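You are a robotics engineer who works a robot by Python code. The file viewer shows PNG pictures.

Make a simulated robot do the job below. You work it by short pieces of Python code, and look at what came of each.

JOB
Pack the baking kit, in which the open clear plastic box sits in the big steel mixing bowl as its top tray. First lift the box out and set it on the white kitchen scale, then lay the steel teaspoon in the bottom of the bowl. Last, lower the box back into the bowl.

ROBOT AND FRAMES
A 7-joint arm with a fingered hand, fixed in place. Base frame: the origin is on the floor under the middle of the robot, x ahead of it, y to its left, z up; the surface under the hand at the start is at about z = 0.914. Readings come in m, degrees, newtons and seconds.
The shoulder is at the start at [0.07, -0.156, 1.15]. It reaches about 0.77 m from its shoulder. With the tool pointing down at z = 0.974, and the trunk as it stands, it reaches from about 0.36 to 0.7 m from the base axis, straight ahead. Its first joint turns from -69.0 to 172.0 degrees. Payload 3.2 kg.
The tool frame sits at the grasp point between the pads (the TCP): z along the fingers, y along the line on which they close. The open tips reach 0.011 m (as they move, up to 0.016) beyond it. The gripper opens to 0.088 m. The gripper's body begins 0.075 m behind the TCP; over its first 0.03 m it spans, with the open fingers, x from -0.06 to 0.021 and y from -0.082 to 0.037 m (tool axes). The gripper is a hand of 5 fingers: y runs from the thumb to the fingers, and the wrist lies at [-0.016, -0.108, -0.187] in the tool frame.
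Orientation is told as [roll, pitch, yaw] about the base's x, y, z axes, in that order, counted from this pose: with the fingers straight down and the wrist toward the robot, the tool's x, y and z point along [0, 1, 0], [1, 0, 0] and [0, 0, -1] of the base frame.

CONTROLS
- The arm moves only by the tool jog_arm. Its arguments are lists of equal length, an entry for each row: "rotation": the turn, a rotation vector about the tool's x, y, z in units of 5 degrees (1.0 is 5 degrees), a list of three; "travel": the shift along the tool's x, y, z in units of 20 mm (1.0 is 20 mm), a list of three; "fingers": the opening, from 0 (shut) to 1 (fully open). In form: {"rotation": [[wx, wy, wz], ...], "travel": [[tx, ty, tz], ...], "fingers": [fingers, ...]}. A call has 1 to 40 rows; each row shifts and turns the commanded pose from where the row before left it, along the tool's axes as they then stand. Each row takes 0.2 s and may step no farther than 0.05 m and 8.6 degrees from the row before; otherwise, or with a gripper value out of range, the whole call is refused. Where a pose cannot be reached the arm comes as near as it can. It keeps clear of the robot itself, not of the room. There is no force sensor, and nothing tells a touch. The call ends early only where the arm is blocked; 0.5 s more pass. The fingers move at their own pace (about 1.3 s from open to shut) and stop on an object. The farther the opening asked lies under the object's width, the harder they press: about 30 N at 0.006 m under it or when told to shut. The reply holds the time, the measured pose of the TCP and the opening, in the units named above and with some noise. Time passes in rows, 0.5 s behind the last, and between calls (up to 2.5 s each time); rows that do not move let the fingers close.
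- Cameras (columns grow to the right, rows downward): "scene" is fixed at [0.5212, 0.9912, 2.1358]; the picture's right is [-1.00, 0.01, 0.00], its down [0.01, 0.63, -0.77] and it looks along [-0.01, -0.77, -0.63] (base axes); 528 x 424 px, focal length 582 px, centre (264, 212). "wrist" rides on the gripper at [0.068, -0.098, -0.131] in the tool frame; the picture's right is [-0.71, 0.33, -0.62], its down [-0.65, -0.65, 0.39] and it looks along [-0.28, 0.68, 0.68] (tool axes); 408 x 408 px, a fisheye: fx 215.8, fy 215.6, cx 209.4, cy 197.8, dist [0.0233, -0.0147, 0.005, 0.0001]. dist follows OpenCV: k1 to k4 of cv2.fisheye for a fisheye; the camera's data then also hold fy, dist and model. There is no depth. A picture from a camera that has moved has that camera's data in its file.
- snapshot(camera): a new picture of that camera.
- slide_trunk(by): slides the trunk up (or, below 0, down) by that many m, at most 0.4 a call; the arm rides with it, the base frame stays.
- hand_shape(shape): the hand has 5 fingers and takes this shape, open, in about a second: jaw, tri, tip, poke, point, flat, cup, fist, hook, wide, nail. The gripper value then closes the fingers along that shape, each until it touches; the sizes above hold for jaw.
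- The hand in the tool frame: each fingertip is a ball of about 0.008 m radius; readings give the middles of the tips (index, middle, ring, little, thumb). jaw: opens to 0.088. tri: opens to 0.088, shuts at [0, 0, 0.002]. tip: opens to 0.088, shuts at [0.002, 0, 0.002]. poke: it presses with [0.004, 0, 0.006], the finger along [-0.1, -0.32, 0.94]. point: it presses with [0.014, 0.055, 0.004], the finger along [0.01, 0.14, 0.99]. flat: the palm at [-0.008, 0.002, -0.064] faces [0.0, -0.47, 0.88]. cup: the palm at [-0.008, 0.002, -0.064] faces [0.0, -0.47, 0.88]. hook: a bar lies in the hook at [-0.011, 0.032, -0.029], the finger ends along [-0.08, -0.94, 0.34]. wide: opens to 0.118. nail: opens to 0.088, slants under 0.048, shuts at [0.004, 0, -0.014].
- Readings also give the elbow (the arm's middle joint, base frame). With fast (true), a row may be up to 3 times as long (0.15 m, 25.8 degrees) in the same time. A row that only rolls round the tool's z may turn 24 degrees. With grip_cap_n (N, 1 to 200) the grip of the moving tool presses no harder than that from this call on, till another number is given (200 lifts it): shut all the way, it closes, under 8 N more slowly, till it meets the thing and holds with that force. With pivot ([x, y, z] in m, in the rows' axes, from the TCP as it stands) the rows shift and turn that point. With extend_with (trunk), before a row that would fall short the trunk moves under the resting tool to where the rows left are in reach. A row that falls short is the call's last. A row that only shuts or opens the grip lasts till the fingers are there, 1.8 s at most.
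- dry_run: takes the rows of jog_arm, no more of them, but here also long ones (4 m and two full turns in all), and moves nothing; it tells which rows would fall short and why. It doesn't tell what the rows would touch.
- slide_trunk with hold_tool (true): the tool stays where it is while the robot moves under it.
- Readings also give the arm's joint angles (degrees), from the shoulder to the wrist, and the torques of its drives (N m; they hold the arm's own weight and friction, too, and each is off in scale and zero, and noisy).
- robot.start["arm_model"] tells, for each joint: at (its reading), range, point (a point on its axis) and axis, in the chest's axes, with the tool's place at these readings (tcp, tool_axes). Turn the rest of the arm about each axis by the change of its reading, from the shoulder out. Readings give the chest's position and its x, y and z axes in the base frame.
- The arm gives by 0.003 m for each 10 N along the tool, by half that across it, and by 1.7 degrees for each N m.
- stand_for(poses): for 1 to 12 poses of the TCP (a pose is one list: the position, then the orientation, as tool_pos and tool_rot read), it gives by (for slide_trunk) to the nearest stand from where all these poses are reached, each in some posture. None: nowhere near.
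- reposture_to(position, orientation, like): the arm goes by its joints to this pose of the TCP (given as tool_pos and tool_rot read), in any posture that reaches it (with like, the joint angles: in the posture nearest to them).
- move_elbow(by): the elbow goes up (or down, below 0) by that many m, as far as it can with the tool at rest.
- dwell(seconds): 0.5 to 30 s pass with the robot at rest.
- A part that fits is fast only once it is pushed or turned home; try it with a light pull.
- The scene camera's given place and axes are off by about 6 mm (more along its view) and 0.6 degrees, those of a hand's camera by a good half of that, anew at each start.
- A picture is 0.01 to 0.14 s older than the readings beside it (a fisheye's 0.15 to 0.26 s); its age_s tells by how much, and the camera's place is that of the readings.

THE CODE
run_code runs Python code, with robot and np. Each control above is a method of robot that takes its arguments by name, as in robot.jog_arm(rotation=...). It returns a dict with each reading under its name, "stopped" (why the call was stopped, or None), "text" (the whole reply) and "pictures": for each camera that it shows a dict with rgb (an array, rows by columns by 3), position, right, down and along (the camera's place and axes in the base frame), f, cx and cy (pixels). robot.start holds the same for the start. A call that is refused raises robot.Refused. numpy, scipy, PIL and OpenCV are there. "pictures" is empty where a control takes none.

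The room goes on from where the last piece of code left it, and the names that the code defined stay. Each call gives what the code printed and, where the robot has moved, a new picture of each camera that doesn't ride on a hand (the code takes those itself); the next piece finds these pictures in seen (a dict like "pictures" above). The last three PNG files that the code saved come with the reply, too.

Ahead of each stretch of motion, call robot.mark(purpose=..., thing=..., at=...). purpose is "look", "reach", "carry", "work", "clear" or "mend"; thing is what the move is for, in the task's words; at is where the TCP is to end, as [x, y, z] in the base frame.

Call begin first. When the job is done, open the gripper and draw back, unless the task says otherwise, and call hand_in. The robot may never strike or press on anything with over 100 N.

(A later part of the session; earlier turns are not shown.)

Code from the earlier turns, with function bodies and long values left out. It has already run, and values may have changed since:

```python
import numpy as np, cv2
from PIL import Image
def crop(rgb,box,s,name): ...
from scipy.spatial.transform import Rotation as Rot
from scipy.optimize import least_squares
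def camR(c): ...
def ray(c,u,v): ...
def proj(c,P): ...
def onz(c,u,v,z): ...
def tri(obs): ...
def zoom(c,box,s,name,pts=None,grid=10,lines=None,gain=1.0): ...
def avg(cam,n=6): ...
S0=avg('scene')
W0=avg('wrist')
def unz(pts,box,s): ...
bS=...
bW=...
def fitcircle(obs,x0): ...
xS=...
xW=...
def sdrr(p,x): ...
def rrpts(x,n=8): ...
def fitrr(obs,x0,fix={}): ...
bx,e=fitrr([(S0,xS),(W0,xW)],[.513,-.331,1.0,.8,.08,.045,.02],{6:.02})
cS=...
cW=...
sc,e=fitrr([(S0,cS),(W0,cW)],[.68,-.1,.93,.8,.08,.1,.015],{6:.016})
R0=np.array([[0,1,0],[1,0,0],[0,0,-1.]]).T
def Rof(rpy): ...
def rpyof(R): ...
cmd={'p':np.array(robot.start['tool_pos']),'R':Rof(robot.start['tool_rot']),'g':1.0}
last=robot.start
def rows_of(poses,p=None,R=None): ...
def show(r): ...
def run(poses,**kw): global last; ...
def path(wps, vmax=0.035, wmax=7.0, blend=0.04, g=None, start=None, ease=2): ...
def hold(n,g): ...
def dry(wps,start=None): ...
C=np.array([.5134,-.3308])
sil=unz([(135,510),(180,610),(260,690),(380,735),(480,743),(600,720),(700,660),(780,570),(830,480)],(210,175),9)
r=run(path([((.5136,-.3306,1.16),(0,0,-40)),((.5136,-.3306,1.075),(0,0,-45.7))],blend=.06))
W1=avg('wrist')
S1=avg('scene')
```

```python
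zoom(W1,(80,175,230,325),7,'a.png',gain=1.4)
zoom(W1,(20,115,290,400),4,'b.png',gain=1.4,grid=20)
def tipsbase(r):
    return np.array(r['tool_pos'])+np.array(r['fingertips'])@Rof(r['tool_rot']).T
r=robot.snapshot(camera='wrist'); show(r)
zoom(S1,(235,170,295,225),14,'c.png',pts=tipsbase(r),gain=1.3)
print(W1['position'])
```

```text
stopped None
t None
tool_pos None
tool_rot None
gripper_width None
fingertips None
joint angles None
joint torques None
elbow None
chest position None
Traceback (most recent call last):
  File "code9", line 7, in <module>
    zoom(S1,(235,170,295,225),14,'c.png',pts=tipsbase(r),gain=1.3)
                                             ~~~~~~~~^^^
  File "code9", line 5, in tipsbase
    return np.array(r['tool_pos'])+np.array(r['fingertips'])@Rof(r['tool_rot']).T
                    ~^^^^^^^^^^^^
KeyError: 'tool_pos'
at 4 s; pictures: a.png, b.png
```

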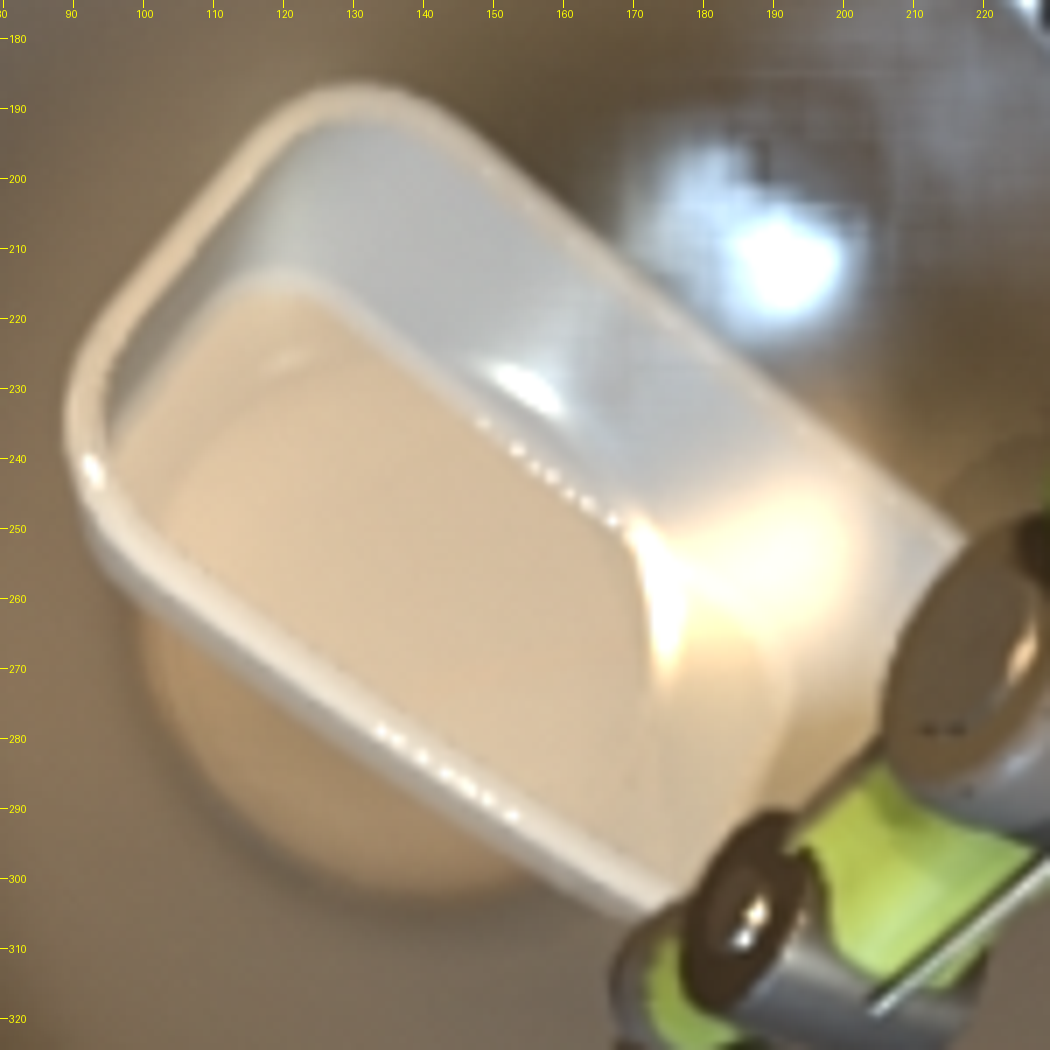

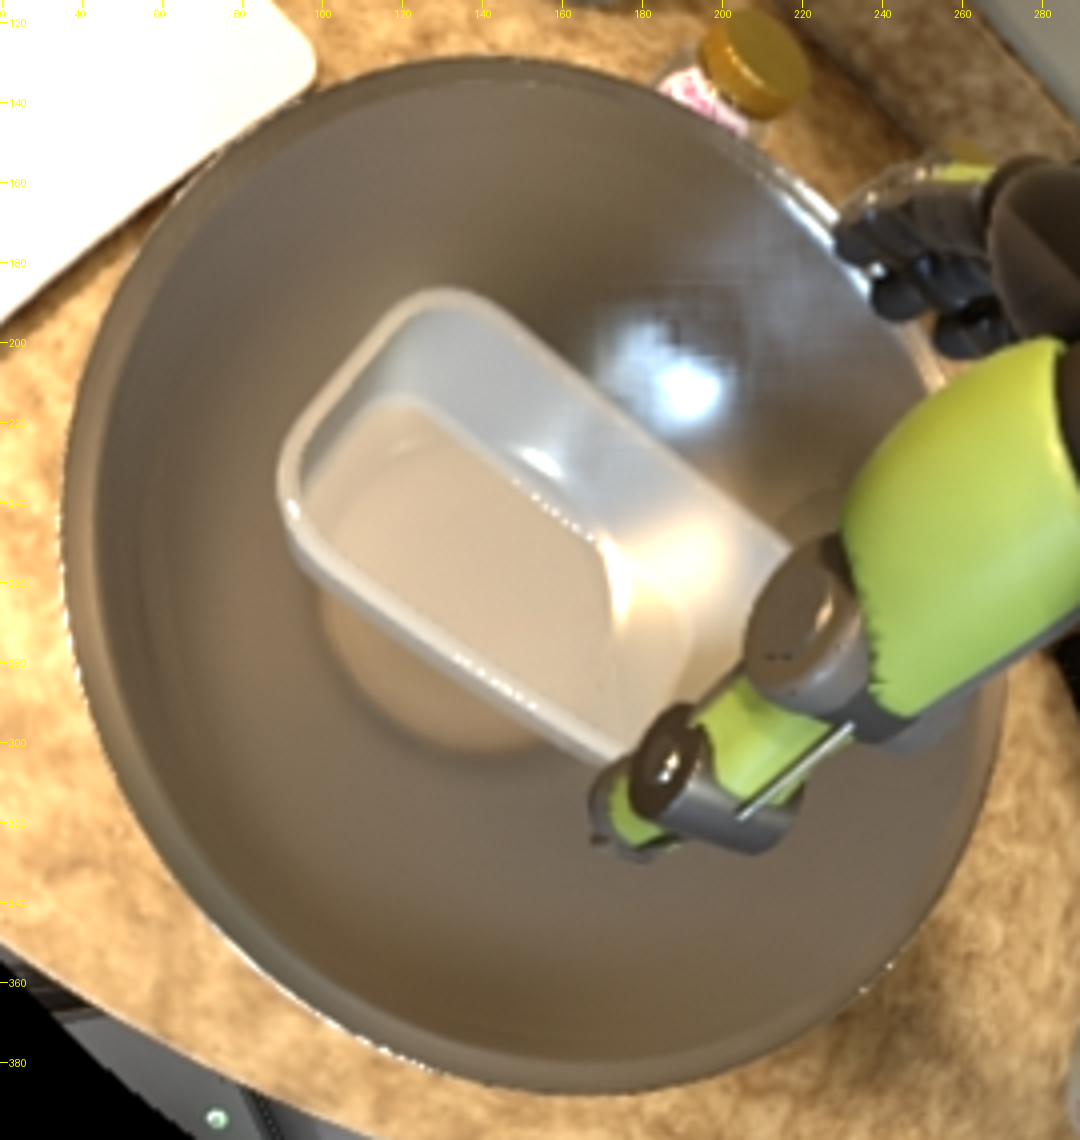

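```python
xW1=unz([(65,415),(75,355),(110,295),(200,190),(270,115),(315,90),(360,83),(410,93),(460,122),(600,240),(800,405),(960,540),(75,475),(100,525),(150,575),(300,685),(500,815),(640,905)],(80,175),7)
bW1=unz([(500,55),(400,62),(300,100),(215,155),(150,235),(100,330),(70,430),(61,530),(72,650),(110,770),(180,890),(290,1000),(430,1072),(590,1095),(740,1070),(860,995),(950,875),(1000,750),(600,70),(720,128),(820,200)],(20,115),4)
def corr(c,x):
    R=camR(c).T; d=dict(c); d['position']=np.array(c['position'])+R@x[:3]
    R2=R@Rot.from_rotvec(x[3:6]).as_matrix(); d['right'],d['down'],d['along']=R2.T
    return d
PT=[ # (scene uv, [(wrist view, uv)])
 [(S0,unz([(788,433)],(140,240),9)[0]),(W0,unz([(203,503)],(105,110),9)[0])],
 [(S0,unz([(592,593)],(140,240),9)[0]),(W0,unz([(163,263)],(105,110),9)[0])],
 [(S0,unz([(314,221)],(140,240),9)[0]),(W0,unz([(682,435)],(105,110),9)[0]),(W1,unz([(126,207)],(0,0),2)[0])],
 [(S0,unz([(381,466)],(140,240),9)[0]),(W0,unz([(402,265)],(105,110),9)[0])],
 [(S0,unz([(47,153)],(270,70),5)[0]),(W0,unz([(903,270)],(150,290),5)[0])],
 [(S0,unz([(115,343)],(270,70),5)[0]),(W0,unz([(703,238)],(150,290),5)[0])],
 [(S0,unz([(172,513)],(270,70),5)[0]),(W0,unz([(467,298)],(150,290),5)[0]),(W1,unz([(601,578)],(0,0),2)[0])],
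]
def isS(c): return c.get('model')!='fisheye'
def fitall():
    def res(x):
        cs,cw=x[:6],x[6:12]; B=x[12:16]; X=x[16:23]; sc_=np.r_[x[23:29],.016]
        f=lambda c:corr(c,cs if isS(c) else cw)
        out=[cs[:3]/.005,cs[3:]/np.radians(.4),cw[:3]/.0025,cw[3:]/np.radians(.25)]
        for c,P,s in ((S0,bS,.002),(W0,bW,.0015),(W1,bW1,.0007)):
            c=f(c); out.append([(np.linalg.norm(onz(c,u,v,B[2])[:2]-B[:2])-B[3])/s for u,v in P])
        for c,P,s in ((S0,xS,.002),(W0,xW,.0015),(W1,xW1,.0007)):
            c=f(c); out.append([sdrr(onz(c,u,v,X[2]),X)/s for u,v in P])
        for c,P,s in ((S0,cS,.002),(W0,cW,.0015)):
            c=f(c); out.append([sdrr(onz(c,u,v,sc_[2]),sc_)/s for u,v in P])
        for i,o in enumerate(PT):
            for c,uv in o: out.append((proj(f(c),x[29+3*i:32+3*i])[0]-uv)/.5)
        return np.concatenate(out)
    x0=np.r_[np.zeros(12),.513,-.331,1.042,.13,bx,sc[:6],np.concatenate([tri([(c,*uv) for c,uv in o])[0] for o in PT])]
    return least_squares(res,x0,x_scale=.01,loss='soft_l1')
F=fitall(); x=F.x
sd=np.sqrt(np.diag(np.linalg.inv(F.jac.T@F.jac)))
np.set_printoptions(suppress=True,precision=4,linewidth=150)
print('scene',x[:3],np.degrees(x[3:6]),'wrist',x[6:9],np.degrees(x[9:12]))
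print('bowl',x[12:16],sd[12:16]);print('box',x[16:23],np.degrees(x[19]),sd[16:23]);print('scale',x[23:29],sd[23:29],np.std(F.fun))
CS,CW=x[:6],x[6:12]; bx1=x[16:23]; bowl=x[12:16]
zoom(corr(S1,CS),(235,170,295,225),14,'c.png',pts=tipsbase(last),gain=1.3)
zoom(corr(W1,CW),(150,150,290,340),5,'a.png',pts=tipsbase(last),gain=1.5)
# box floor: far bottom edge
for z in (.935,.94,.945,.95,.955,.96):
    P=[onz(corr(W1,CW),u,v,z) for u,v in unz([(400,340),(520,440),(190,325),(140,390),(790,700)],(80,175),7)]
    P0=[onz(corr(W0,CW),u,v,z) for u,v in unz([(330,335),(345,400),(280,308),(193,350),(245,620)],(120,165),6)]
    c,s=np.cos(bx1[3]),np.sin(bx1[3]); M=np.array([[c,s],[-s,c]])
    print(z,[np.round(M@(p[:2]-bx1[:2]),3).tolist() for p in P],[np.round(M@(p[:2]-bx1[:2]),3).tolist() for p in P0])
```

```text
scene [ 0.0013 -0.0069  0.0017] [-0.1503  0.0559 -0.0514] wrist [ 0.0001 -0.001   0.0017] [-0.1195  0.1374 -0.3743]
bowl [ 0.5111 -0.3308  1.0465  0.1288] [0.0011 0.0011 0.003  0.0007]
box [ 0.5114 -0.3303  1.0051  0.7786  0.0805  0.0443  0.025 ] 44.607695596860616 [0.0012 0.0012 0.0033 0.0078 0.0006 0.0004 0.0012]
scale [ 0.7078 -0.1625  0.9396  0.7179  0.0846  0.1097] [0.0019 0.0019 0.0035 0.0088 0.0006 0.0007] 0.6429758247858584
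0.935 [[0.035, -0.043], [0.004, -0.042], [0.07, -0.016], [0.07, 0.0], [-0.077, -0.03]] [[0.06, -0.043], [0.031, -0.043], [0.073, -0.021], [0.058, 0.024], [-0.052, 0.027]]
0.94 [[0.036, -0.04], [0.005, -0.039], [0.07, -0.014], [0.07, 0.002], [-0.074, -0.028]] [[0.059, -0.04], [0.03, -0.04], [0.072, -0.018], [0.056, 0.027], [-0.052, 0.03]]
0.945 [[0.037, -0.037], [0.006, -0.037], [0.07, -0.012], [0.07, 0.004], [-0.072, -0.026]] [[0.057, -0.036], [0.029, -0.036], [0.07, -0.015], [0.055, 0.03], [-0.053, 0.033]]
0.95 [[0.037, -0.035], [0.007, -0.034], [0.07, -0.01], [0.07, 0.006], [-0.069, -0.023]] [[0.056, -0.033], [0.027, -0.033], [0.069, -0.011], [0.054, 0.032], [-0.053, 0.035]]
0.955 [[0.038, -0.032], [0.008, -0.032], [0.07, -0.008], [0.07, 0.007], [-0.066, -0.021]] [[0.054, -0.029], [0.026, -0.029], [0.067, -0.008], [0.052, 0.035], [-0.053, 0.038]]
0.96 [[0.038, -0.03], [0.009, -0.029], [0.07, -0.006], [0.07, 0.009], [-0.064, -0.019]] [[0.053, -0.026], [0.025, -0.026], [0.066, -0.005], [0.051, 0.038], [-0.053, 0.04]]
at 4 s; pictures: c.png, a.png
```

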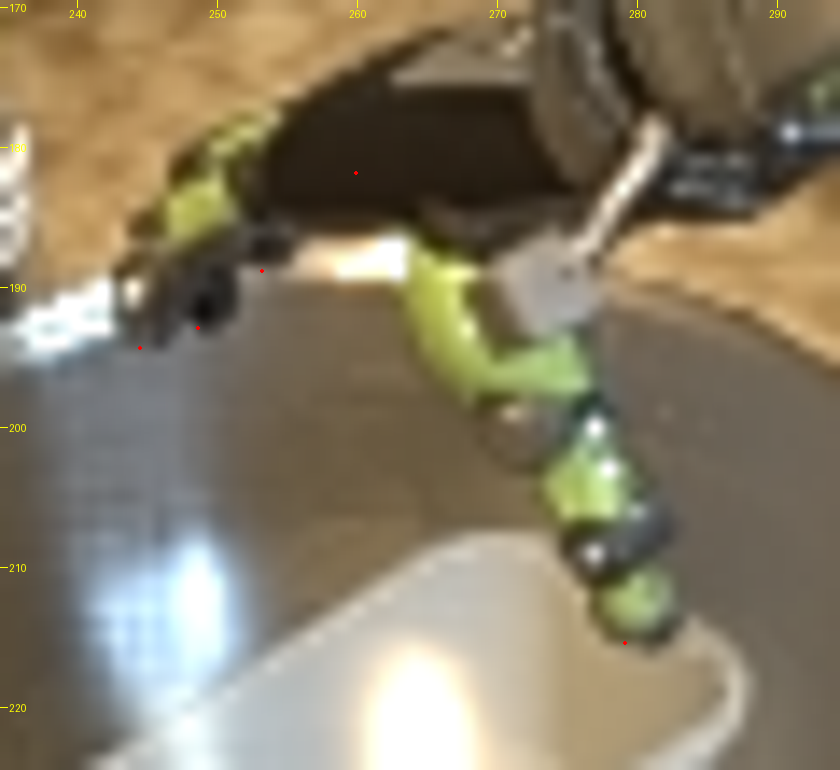

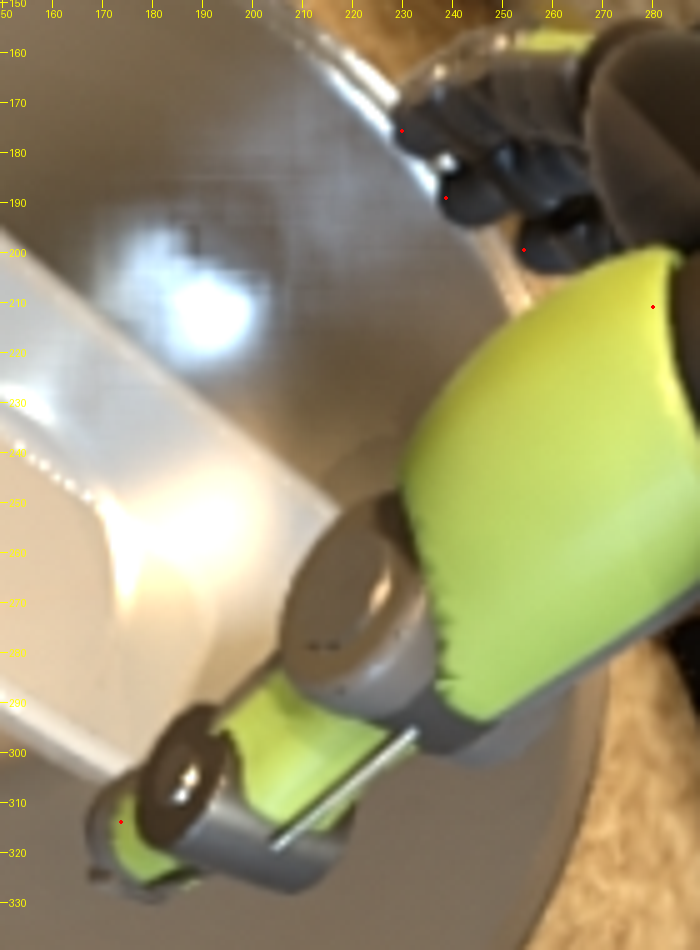

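```python
def ortho(c,z,x0=.15,x1=1.05,y0=-.75,y1=.15,res=.001):
    xs=np.arange(x0,x1,res); ys=np.arange(y0,y1,res); X,Y=np.meshgrid(xs,ys)
    uv=proj(c,np.c_[X.ravel(),Y.ravel(),np.full(X.size,z)]).reshape(*X.shape,2).astype(np.float32)
    return cv2.remap(np.asarray(c['rgb'],np.float32),uv[...,0],uv[...,1],cv2.INTER_CUBIC)
O=[ortho(c,.914) for c in (S0,W0,W1)]
Image.fromarray(np.clip(np.hstack([o[::-1] for o in O]),0,255).astype(np.uint8)).resize((1800,600)).save('a.png')
def hp(o):
    g=np.log(np.clip(o.mean(2),5,None)); return cv2.GaussianBlur(g,(0,0),2.5)-cv2.GaussianBlur(g,(0,0),9)
def iscounter(o):
    o=cv2.GaussianBlur(o,(0,0),2); return (o[...,0]>o[...,2]*1.55)&(o[...,0]>70)&(o[...,0]>o[...,1]*1.12)
def matches(ca,cb,z=.914,h=25,sr=14,step=25,thr=.75):
    A,B=ortho(ca,z),ortho(cb,z); a,b=hp(A),hp(B); m=iscounter(A)&iscounter(B); out=[]
    for i in range(h+sr,a.shape[0]-h-sr,step):
        for j in range(h+sr,a.shape[1]-h-sr,step):
            if m[i-h-8:i+h+8,j-h-8:j+h+8].mean()<.99: continue
            r=cv2.matchTemplate(b[i-h-sr:i+h+sr+1,j-h-sr:j+h+sr+1],a[i-h:i+h+1,j-h:j+h+1],cv2.TM_CCOEFF_NORMED)
            k,l=np.unravel_index(r.argmax(),r.shape)
            if r[k,l]<thr or min(k,l)==0 or max(k,l)==2*sr: continue
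            dk=.5*(r[k-1,l]-r[k+1,l])/(r[k-1,l]-2*r[k,l]+r[k+1,l]); dl=.5*(r[k,l-1]-r[k,l+1])/(r[k,l-1]-2*r[k,l]+r[k,l+1])
            pa=np.array([.15+j*.001,-.75+i*.001,z]); pb=pa+np.array([l+dl-sr,k+dk-sr,0])*.001
            out.append((ca,proj(ca,pa)[0],cb,proj(cb,pb)[0],pa,pb,r[k,l]))
    return out
MM=[]
for a,b in ((S0,W0),(W0,W1),(S0,W1)):
    m=matches(a,b); print(len(m)); MM+=m
    for q in m[::max(1,len(m)//10)]: print(q[4][:2],np.round((q[5]-q[4])[:2]*1000,1),round(q[6],2))
```

```text
225
[ 0.489 -0.711] [-1.7  4.5] 0.96
[ 0.264 -0.561] [-3.3  6.6] 0.95
[ 0.314 -0.486] [-2.4  6.8] 0.97
[ 0.314 -0.361] [-1.7  7.6] 0.97
[ 0.839 -0.286] [5.5 5.7] 0.89
[ 0.914 -0.211] [6.9 6.1] 0.86
[ 0.939 -0.136] [7.7 6.4] 0.87
[ 0.939 -0.061] [8.6 7.1] 0.92
[0.664 0.014] [4.5 9.4] 0.96
[0.889 0.039] [8.5 8.8] 0.91
[0.864 0.089] [8.3 9.5] 0.93
78
[ 0.239 -0.636] [-3.4 -2.8] 0.98
[ 0.289 -0.611] [-3.3 -2.8] 0.99
[ 0.214 -0.561] [-3.9 -2. ] 0.98
[ 0.289 -0.536] [-3.8 -2.2] 0.91
[ 0.264 -0.486] [-4.  -1.4] 0.93
[ 0.839 -0.336] [ 1.5 -1. ] 0.95
[ 0.889 -0.311] [ 2.4 -1. ] 0.95
[ 0.964 -0.286] [ 3.4 -0.7] 0.96
[ 0.989 -0.261] [ 3.2 -0.2] 0.95
[ 0.939 -0.211] [2.3 0.3] 0.94
[ 0.914 -0.161] [1.4 1.4] 0.94
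[ 0.989 -0.136] [3.  0.3] 0.75
80
[ 0.239 -0.636] [-7.2  3.6] 0.98
[ 0.314 -0.611] [-6.1  3.5] 0.98
[ 0.264 -0.561] [-6.7  4.5] 0.95
[ 0.239 -0.511] [-8.2  5.4] 0.94
[ 0.789 -0.386] [5.3 3.6] 0.87
[ 0.839 -0.336] [6.4 4.1] 0.97
[ 0.839 -0.286] [6.2 5.2] 0.96
[ 0.889 -0.261] [8.1 5.4] 0.97
[ 0.964 -0.236] [10.4  5.4] 0.93
[ 0.964 -0.186] [10.9  6.9] 0.95
at 4 s; pictures: a.png
```

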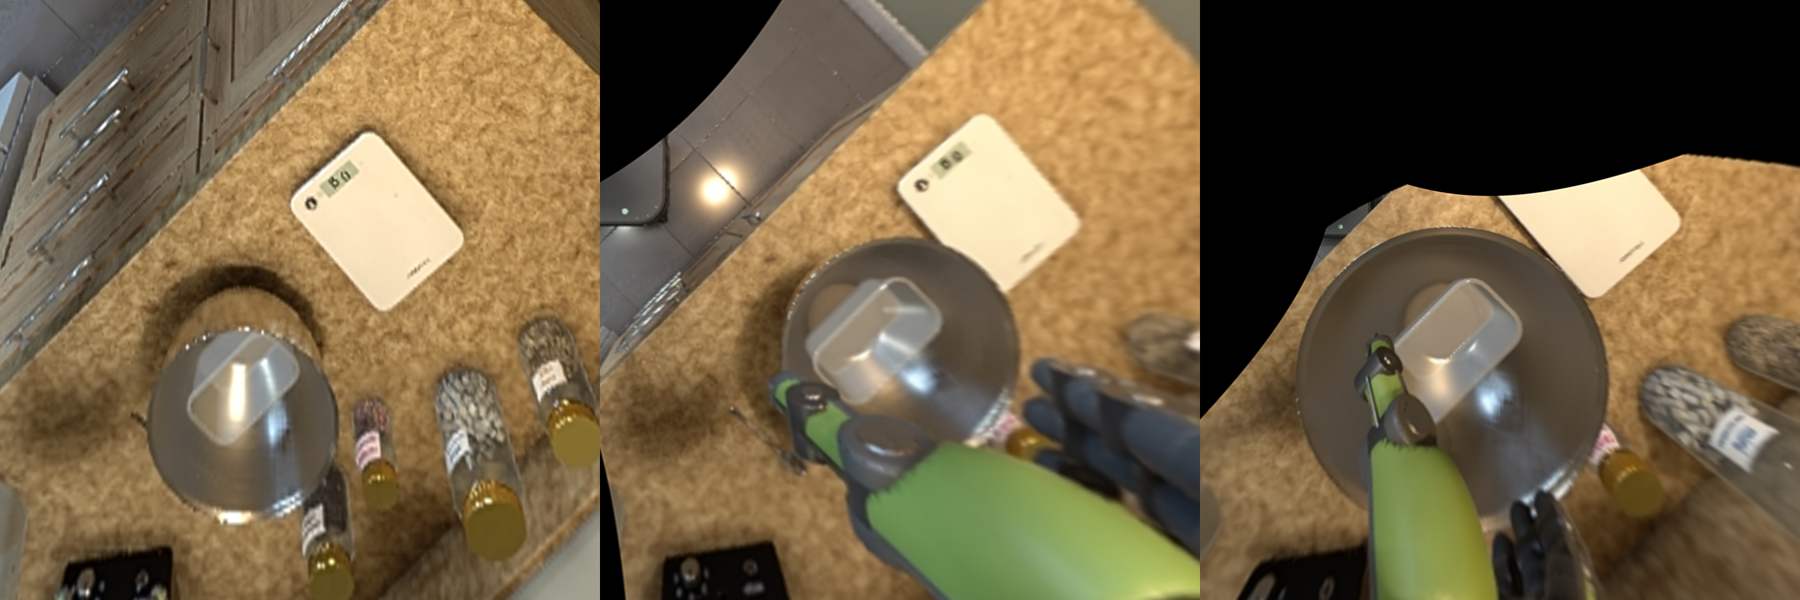

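```python
def rays(c,UV):
    UV=np.atleast_2d(UV)
    if c.get('model')=='fisheye':
        x=(UV[:,0]-c['cx'])/c['f']; y=(UV[:,1]-c['cy'])/c['fy']; td=np.hypot(x,y)+1e-12; k=c['dist']; th=td
        for i in range(12): th=td/(1+k[0]*th**2+k[1]*th**4+k[2]*th**6+k[3]*th**8)
        d=np.c_[np.sin(th)*x/td,np.sin(th)*y/td,np.cos(th)]
    else: d=np.c_[(UV[:,0]-c['cx'])/c['f'],(UV[:,1]-c['cy'])/c['f'],np.ones(len(UV))]
    return d@camR(c)
def onzs(c,UV,z):
    d=rays(c,UV); o=np.array(c['position']); return o+d*((z-o[2])/d[:,2])[:,None]
def sdrrs(P,x):
    cx,cy,z,yaw,a,b,r=x; c,s=np.cos(yaw),np.sin(yaw); d=P[:,:2]-[cx,cy]
    q=np.abs(np.c_[c*d[:,0]+s*d[:,1],-s*d[:,0]+c*d[:,1]])-[a-r,b-r]
    return np.linalg.norm(np.maximum(q,0),axis=1)+np.minimum(q.max(1),0)-r
def group(m): return (m[0][0],np.array([q[1] for q in m]),m[0][2],np.array([q[3] for q in m]))
G=[group([q for q in MM if q[0] is a and q[2] is b]) for a,b in ((S0,W0),(W0,W1),(S0,W1))]
WV=[W0,W1]
def bundle(zs=.002):
    nw=len(WV)
    def cams(x):
        D={id(S0):corr(S0,x[:6])}
        for i,w in enumerate(WV): D[id(w)]=corr(w,x[6:12]+x[30+6*i:36+6*i])
        return D
    def res(x):
        cs,cw=x[:6],x[6:12]; B=x[12:16]; X=x[16:23]; sc_=np.r_[x[23:29],.016]; zc=x[29]; D=cams(x); f=lambda c:D[id(c)]
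        out=[cs[:3]/.005,cs[3:]/np.radians(.4),cw[:3]/.0025,cw[3:]/np.radians(.25),[(zc-.914)/zs]]
        for i in range(nw): out+=[x[30+6*i:33+6*i]/.001,x[33+6*i:36+6*i]/np.radians(.15)]
        for c,P,s in ((S0,bS,.003),(W0,bW,.002),(W1,bW1,.001)): out.append((np.linalg.norm(onzs(f(c),P,B[2])[:,:2]-B[:2],axis=1)-B[3])/s)
        for c,P,s in ((S0,xS,.002),(W0,xW,.0015),(W1,xW1,.0007)): out.append(sdrrs(onzs(f(c),P,X[2]),X)/s)
        for c,P,s in ((S0,cS,.002),(W0,cW,.0015)): out.append(sdrrs(onzs(f(c),P,sc_[2]),sc_)/s)
        for a,ua,b,ub in G: out.append((proj(f(b),onzs(f(a),ua,zc))-ub).ravel()/.6)
        return np.concatenate(out)
    F=least_squares(res,np.r_[np.zeros(12),bowl,bx1,sc[:6],.914,np.zeros(6*nw)],x_scale=.01,loss='soft_l1'); x=F.x
    sd=np.sqrt(np.diag(np.linalg.inv(F.jac.T@F.jac)))
    print('scene',x[:3],np.degrees(x[3:6]),'wrist',x[6:9],np.degrees(x[9:12]),'zc',x[29],sd[29],'rms',np.std(F.fun))
    print('bowl',x[12:16],sd[12:16]);print('box',x[16:23],np.degrees(x[19]),sd[16:23]);print('scale',x[23:29],sd[23:29])
    print(x[30:].reshape(-1,6))
    return x,cams(x)
x,D=bundle(.02); x,D=bundle(.001)
CS,CW=x[:6],x[6:12]; bx1=x[16:23]; bowl=x[12:16]; sc1=np.r_[x[23:29],.016]
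zoom(corr(S1,CS),(235,170,295,225),14,'c.png',pts=tipsbase(last),gain=1.3)
zoom(corr(W1,CW),(150,150,290,340),5,'a.png',pts=tipsbase(last),gain=1.5)
```

```text
scene [ 0.0004 -0.0059 -0.0008] [-0.1989  0.0893  0.1154] wrist [-0.0003  0.0004  0.0011] [-0.0254  0.0402 -0.1388] zc 0.9208055086979262 0.0031289959906208565 rms 0.2774589405979773
bowl [ 0.5105 -0.3298  1.0452  0.1291] [0.0017 0.0018 0.0031 0.0008]
box [ 0.5114 -0.3299  1.0024  0.7762  0.0805  0.0448  0.0254] 44.47403638950398 [0.0018 0.0017 0.0032 0.0066 0.0006 0.0004 0.0012]
scale [ 0.7085 -0.1611  0.9381  0.7151  0.0849  0.1099] [0.0021 0.0021 0.0032 0.008  0.0006 0.0006]
[[-0.0001 -0.0001  0.0003  0.     -0.0002 -0.0003]
 [ 0.0001  0.0001 -0.0001 -0.0002  0.0005 -0.0004]]
scene [-0.0002 -0.0018 -0.0021] [-0.2101  0.0855  0.116 ] wrist [-0.0036  0.0019  0.0045] [-0.0272  0.0368 -0.1358] zc 0.9144825826262255 0.0011394006894333765 rms 0.2870332070537151
bowl [ 0.5112 -0.33    1.0392  0.1295] [0.0019 0.002  0.0015 0.0008]
box [ 0.5121 -0.33    0.9963  0.7761  0.0808  0.045   0.0254] 44.46860788093739 [0.0019 0.0019 0.0015 0.0065 0.0006 0.0004 0.0012]
scale [ 0.7098 -0.1607  0.9318  0.7151  0.0852  0.1102] [0.0022 0.0022 0.0014 0.008  0.0006 0.0006]
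[[-0.0001  0.0001  0.0001  0.0001 -0.0001 -0.0003]
 [-0.0003  0.0001  0.0002 -0.0002  0.0003 -0.0004]]
at 4 s; pictures: c.png, a.png
```

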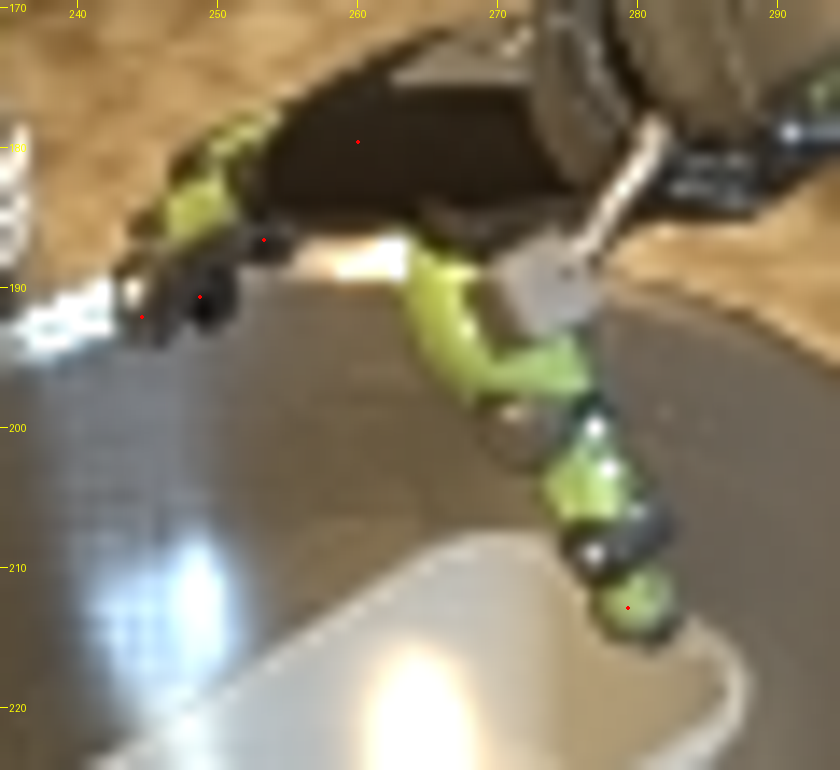

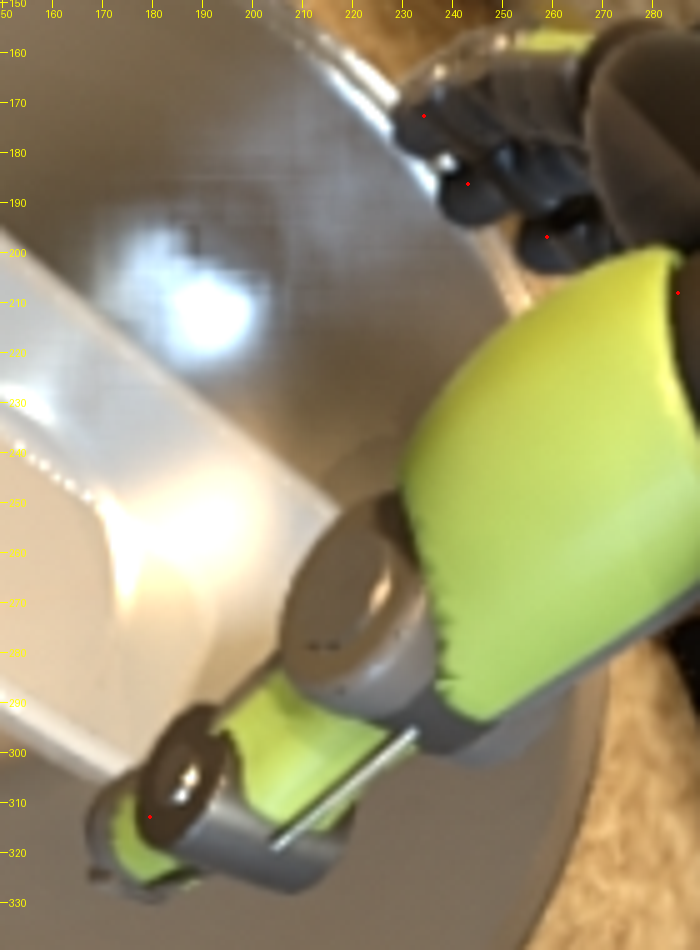

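```python
robot.mark(purpose='reach',thing='clear plastic box',at=[.512,-.330,.979])
r=run(path([((.5125,-.3303,.979),(0,0,-45.5))],vmax=.025))
Wa=avg('wrist',3)
zoom(corr(Wa,CW),(0,60,340,408),3,'a.png',grid=20,lines=[rrpts(bx1)],pts=tipsbase(last),gain=1.3)
```

```text
stopped None
t 5.8
tool_pos [0.5117, -0.3284, 0.98]
tool_rot [0.2, 0.1, -45.8]
gripper_width 0.1171
fingertips [[0.0087, 0.0651, -0.011], [-0.0089, 0.066, -0.0064], [-0.0283, 0.0665, -0.0109], [-0.0496, 0.0595, -0.0295], [-0.0004, -0.0684, -0.0041]]
joint angles [124.2, 75.5, 56.0, 108.7, -119.1, -79.0, 81.1]
joint torques [9.87, -3.85, 6.67, -0.36, -0.84, 0.05, 0.06]
elbow [0.1467, -0.392, 1.184]
chest position [0.0012, -0.0026, 1.147]
err mm [-0.8  1.9  1. ] deg [ 0.21 -0.07 -0.3 ]
at 6 s; pictures: scene, a.png
```

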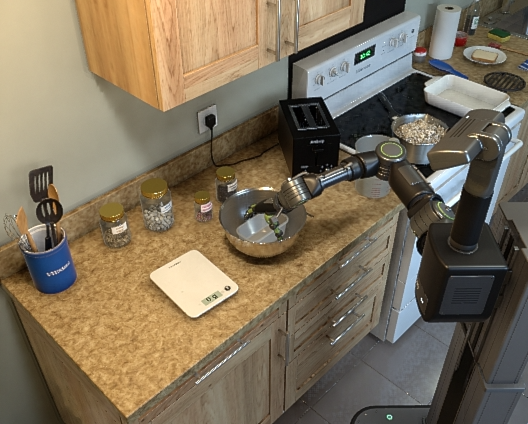

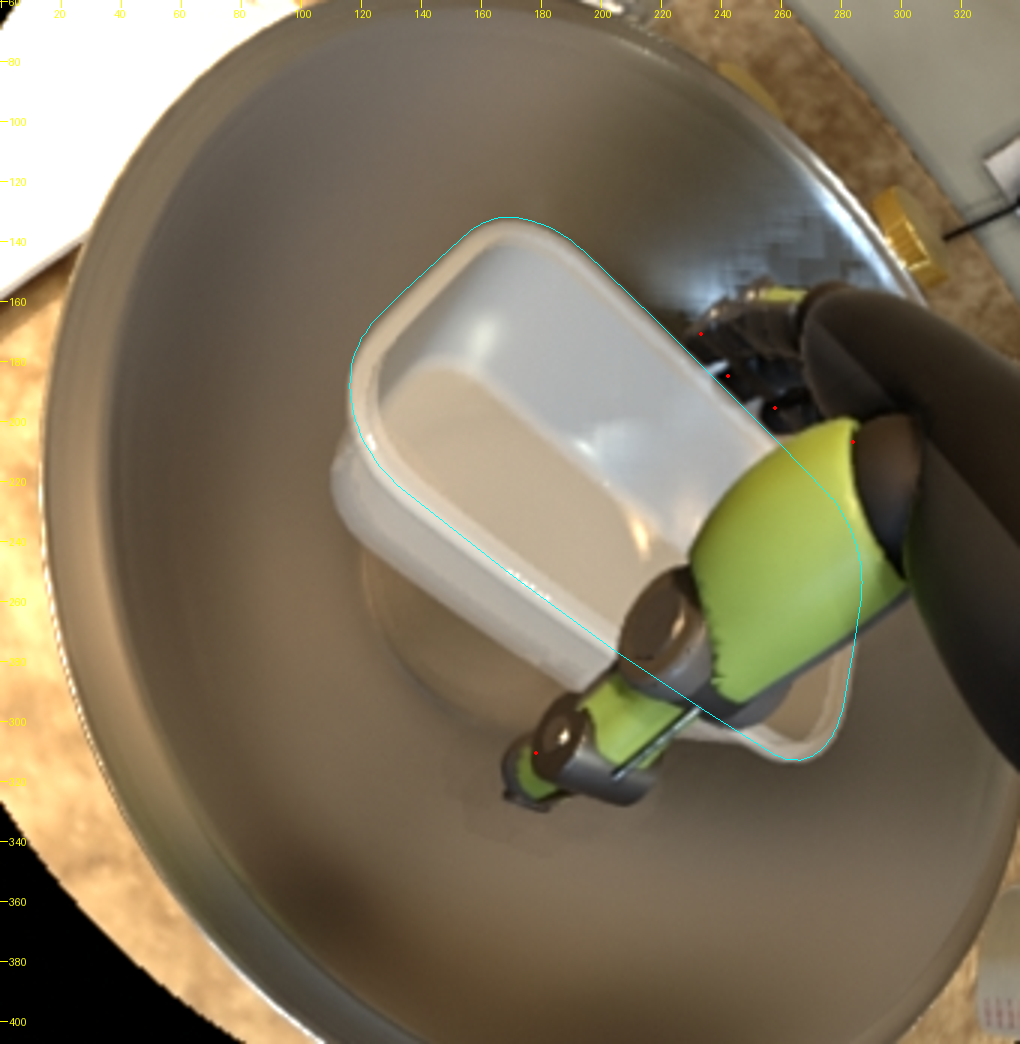

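```python
r=run(hold(1,0.0),grip_cap_n=8)
Wb=avg('wrist',3)
zoom(corr(Wb,CW),(80,100,340,360),4,'a.png',grid=20,lines=[rrpts(bx1)],pts=tipsbase(last),gain=1.3)
zoom(avg('scene',3),(210,175,320,265),8,'b.png',gain=1.3)
```

```text
stopped None
t 8.4
tool_pos [0.5119, -0.3288, 0.9805]
tool_rot [0.2, 0.0, -45.8]
gripper_width 0.0942
fingertips [[0.0087, 0.0541, -0.0042], [-0.0093, 0.0514, 0.0033], [-0.0286, 0.058, -0.0051], [-0.0459, 0.049, -0.0223], [-0.0003, -0.0493, 0.0024]]
joint angles [124.2, 75.6, 56.0, 108.7, -119.1, -79.1, 81.0]
joint torques [8.51, -3.8, 5.83, -0.02, -0.53, 0.14, 0.0]
elbow [0.1506, -0.3928, 1.1802]
chest position [0.0012, -0.0027, 1.147]
err mm [-0.6  1.5  1.5] deg [ 0.14 -0.14 -0.3 ]
at 8 s; pictures: scene, a.png, b.png
```

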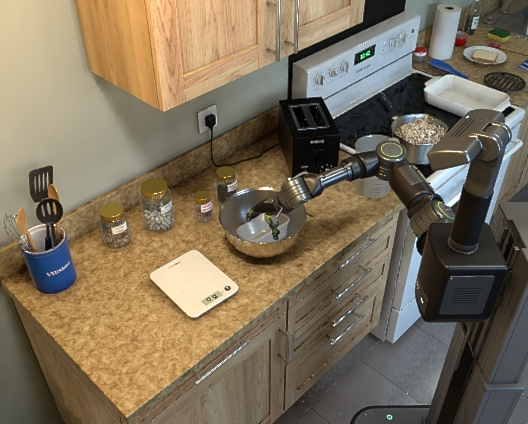

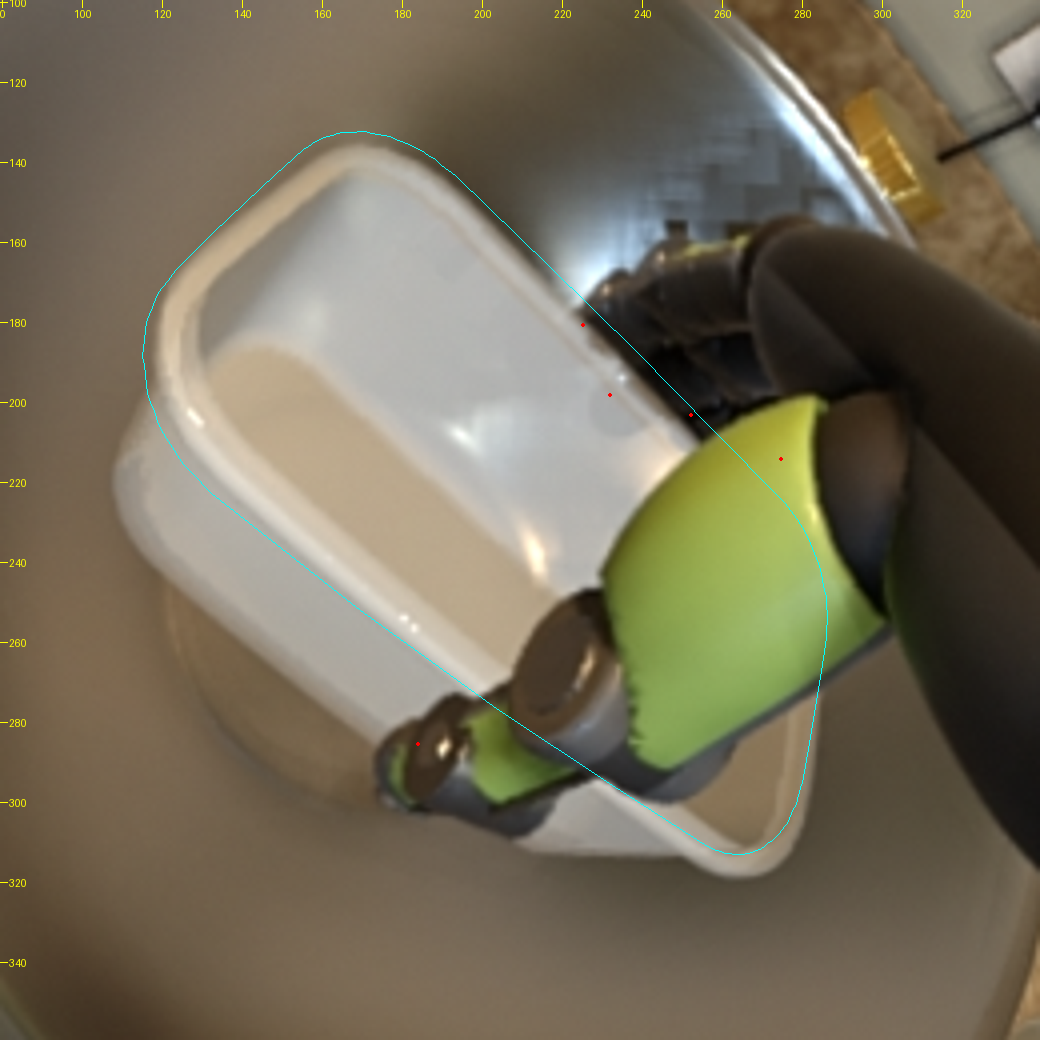

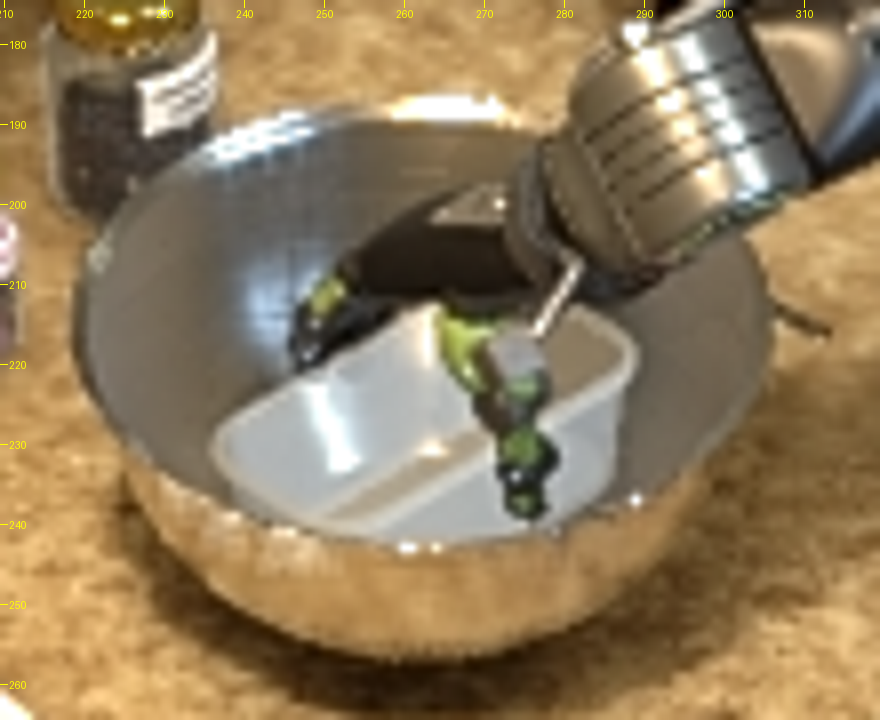

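```python
def fitbox6(obs,x0):
    # x: centre of rim, rotvec(deg) applied after yaw
    def T(x): return x[:3],Rot.from_euler('xyz',x[3:6],degrees=True).as_matrix()
    def res(x):
        p,R=T(x); out=[]
        for c,P,s in obs:
            d=rays(c,P)@R; o=R.T@(np.array(c['position'])-p); Q=o+d*(-o[2]/d[:,2])[:,None]
            out.append(sdrrs(Q,[0,0,0,0,*bx1[4:7]])/s)
        return np.concatenate(out)
    F=least_squares(res,x0,x_scale=[.01]*3+[5]*3,loss='soft_l1'); 
    print('box',F.x,'sd',np.sqrt(np.diag(np.linalg.inv(F.jac.T@F.jac))),'rms',np.std(F.fun)); return T(F.x)
def boxlines(p,R,h=.055):
    top=rrpts([0,0,0,0,*bx1[4:7]]); bot=rrpts([0,0,-h,0,.072,.036,.018])
    return [top@R.T+p,bot@R.T+p]
pb=unz([(157,345),(165,300),(200,255),(280,185),(330,150),(365,143),(410,155),(460,195),(570,315),(700,447),(165,400),(195,455),(300,545),(400,630),(600,790),(690,858),(740,878),(785,860),(805,815),(818,720)],(80,100),4)
ps=unz([(210,442),(225,415),(320,365),(430,305),(580,305),(630,335),(638,358),(620,385),(560,415),(480,470),(380,530),(300,515),(230,475)],(210,175),8)
Sb=avg('scene',3)
p,R=fitbox6([(corr(Wb,CW),pb,.001),(corr(Sb,CS),ps,.002)],np.r_[bx1[:3],0,0,44.5])
Rt=Rof(last['tool_rot']); pin=Rt.T@(p-np.array(last['tool_pos'])); Rin=Rt.T@R; print(pin,Rin)
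zoom(corr(Wb,CW),(80,100,340,360),4,'a.png',grid=20,lines=boxlines(p,R),gain=1.3)
zoom(corr(Sb,CS),(210,175,320,265),8,'b.png',gain=1.3,lines=boxlines(p,R))
```

```text
box [ 0.5093 -0.3292  0.9969  4.6106 -0.1198 41.2685] sd [0.0006 0.0005 0.0006 0.5349 0.5966 0.7241] rms 0.706492304162993
[-0.0021 -0.0015 -0.0164] [[ 0.9987  0.0511 -0.0027]
 [ 0.0511 -0.9955  0.0802]
 [ 0.0014 -0.0802 -0.9968]]
at 8 s; pictures: a.png, b.png
```

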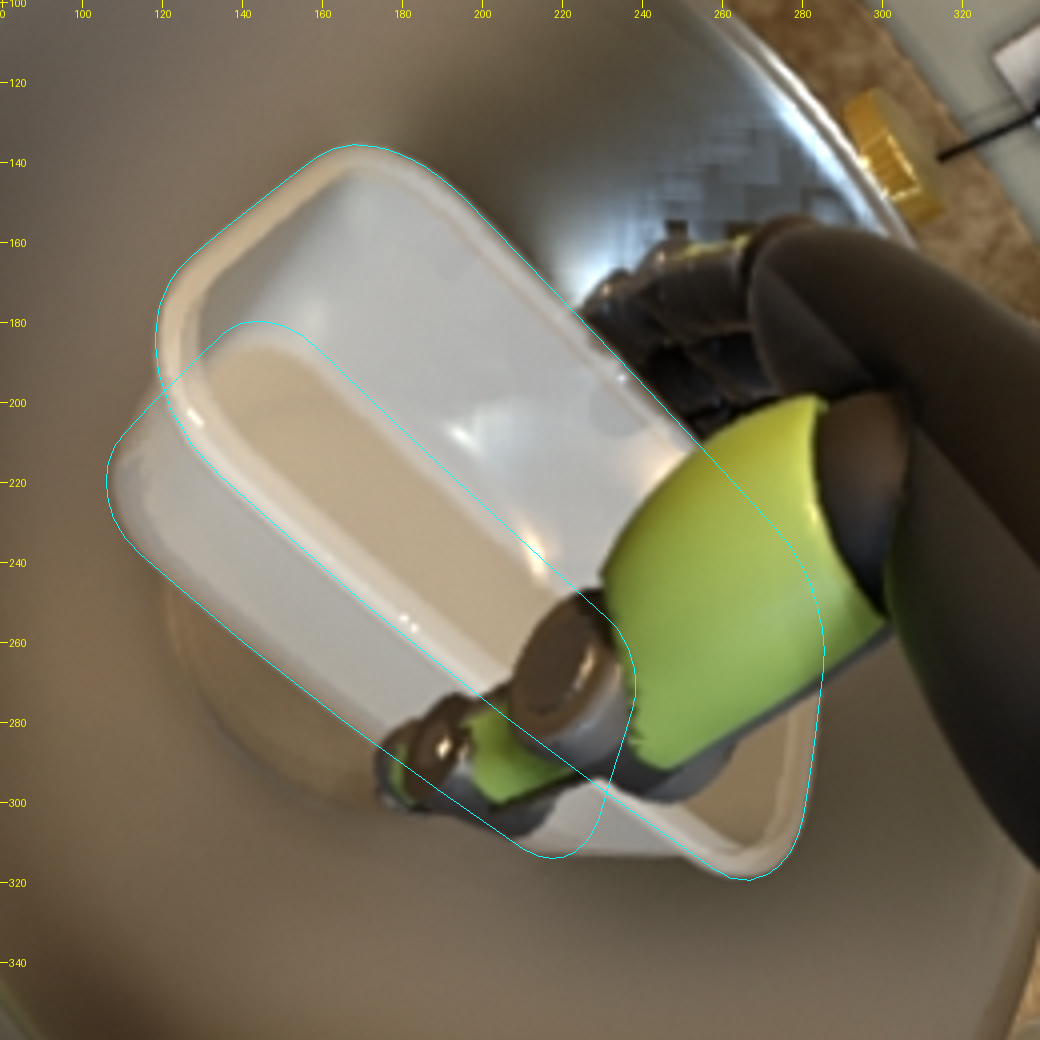

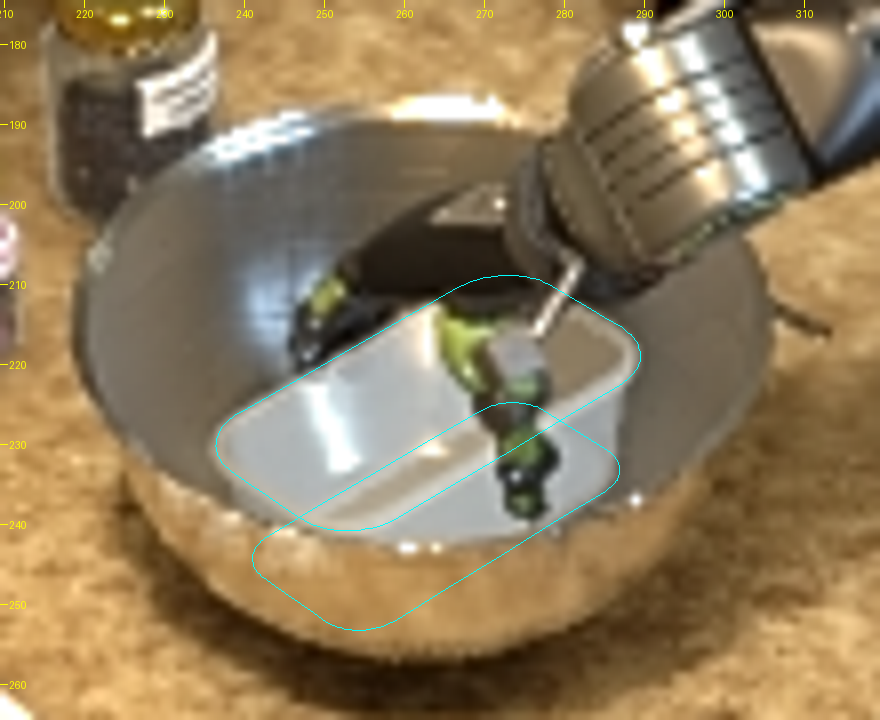

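```python
H=.056
def toolfor(cxy,zrim,yaw):
    Rb=Rot.from_euler('z',yaw,degrees=True).as_matrix(); Rt=Rb@Rin.T
    return np.r_[cxy,zrim]-Rt@pin, rpyof(Rt)
tp,to=toolfor((.706,-.160),.932+H,50); print(tp,to)
wps=[((.5125,-.3303,1.118),(0,0,-45.5)),((tp[0]-.008,tp[1]-.008,1.112),to),((tp[0],tp[1],1.02),to)]
PP=path(wps,blend=.05,vmax=.032)
print(len(PP)); print(robot.dry_run(**rows_of(PP+[(tp,Rof(to),0)]))['text'])
def clear_bowl(poses):
    out=[]
    for q,Q,g in poses:
        pts=np.vstack(boxlines(q+Q@pin,Q@Rin,H)); rr=np.linalg.norm(pts[:,:2]-bowl[:2],axis=1)
        out.append(np.hypot(rr-.127,pts[:,2]-bowl[2]).min())
    return np.round(out,3)
print(clear_bowl(PP))
```

```text
[ 0.7095 -0.1601  0.9718] [ -0.1559  -4.5985 -37.0591]
16
every row is in reach
fingertips at the last pose, as now bent (base frame): [[0.758, -0.186, 0.983], [0.744, -0.199, 0.974], [0.738, -0.217, 0.983], [0.719, -0.225, 0.999], [0.669, -0.13, 0.967]]
[0.052 0.043 0.045 0.049 0.049 0.039 0.035 0.036 0.036 0.034 0.034 0.039 0.048 0.053 0.048 0.049]
at 8 s; pictures: scene
```

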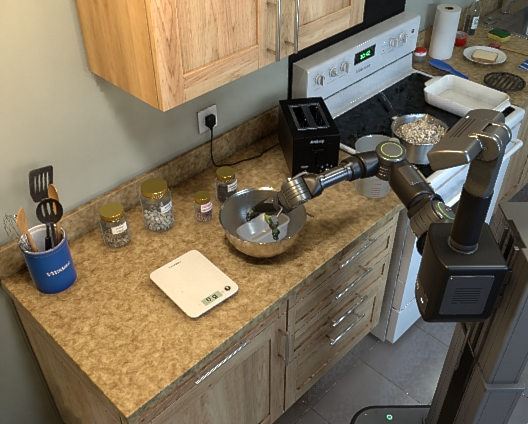

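```python
robot.mark(purpose='carry',thing='clear plastic box',at=tp.tolist())
r=run(PP)
W2=avg('wrist',4); S2=avg('scene',4)
def inhand(r): 
    Rt=Rof(r['tool_rot']); return np.array(r['tool_pos'])+Rt@pin,Rt@Rin
zoom(corr(W2,CW),(80,100,340,360),4,'a.png',grid=20,lines=boxlines(*inhand(r)),gain=1.0)
zoom(corr(S2,CS),(135,180,325,325),6,'b.png',gain=1.1,lines=boxlines(*inhand(r)))
zoom(W2,(0,0,408,408),2,'c.png',grid=50)
```

```text
stopped None
t 12.7
tool_pos [0.7104, -0.1584, 1.0212]
tool_rot [-0.2, -4.4, -37.0]
gripper_width 0.0935
fingertips [[0.0089, 0.0545, -0.0035], [-0.0097, 0.0516, 0.0033], [-0.0286, 0.058, -0.0051], [-0.0459, 0.049, -0.0223], [-0.0003, -0.0493, 0.0024]]
joint angles [103.6, 14.4, 67.8, 40.6, -105.3, -69.5, 67.8]
joint torques [17.46, 0.41, 3.07, -2.05, -0.85, 0.28, 0.07]
elbow [0.3142, -0.1925, 1.198]
chest position [0.0031, -0.0024, 1.1507]
err mm [0.9 1.7 1.2] deg [0.08 0.18 0.06]
at 13 s; pictures: scene, a.png, b.png, c.png
```

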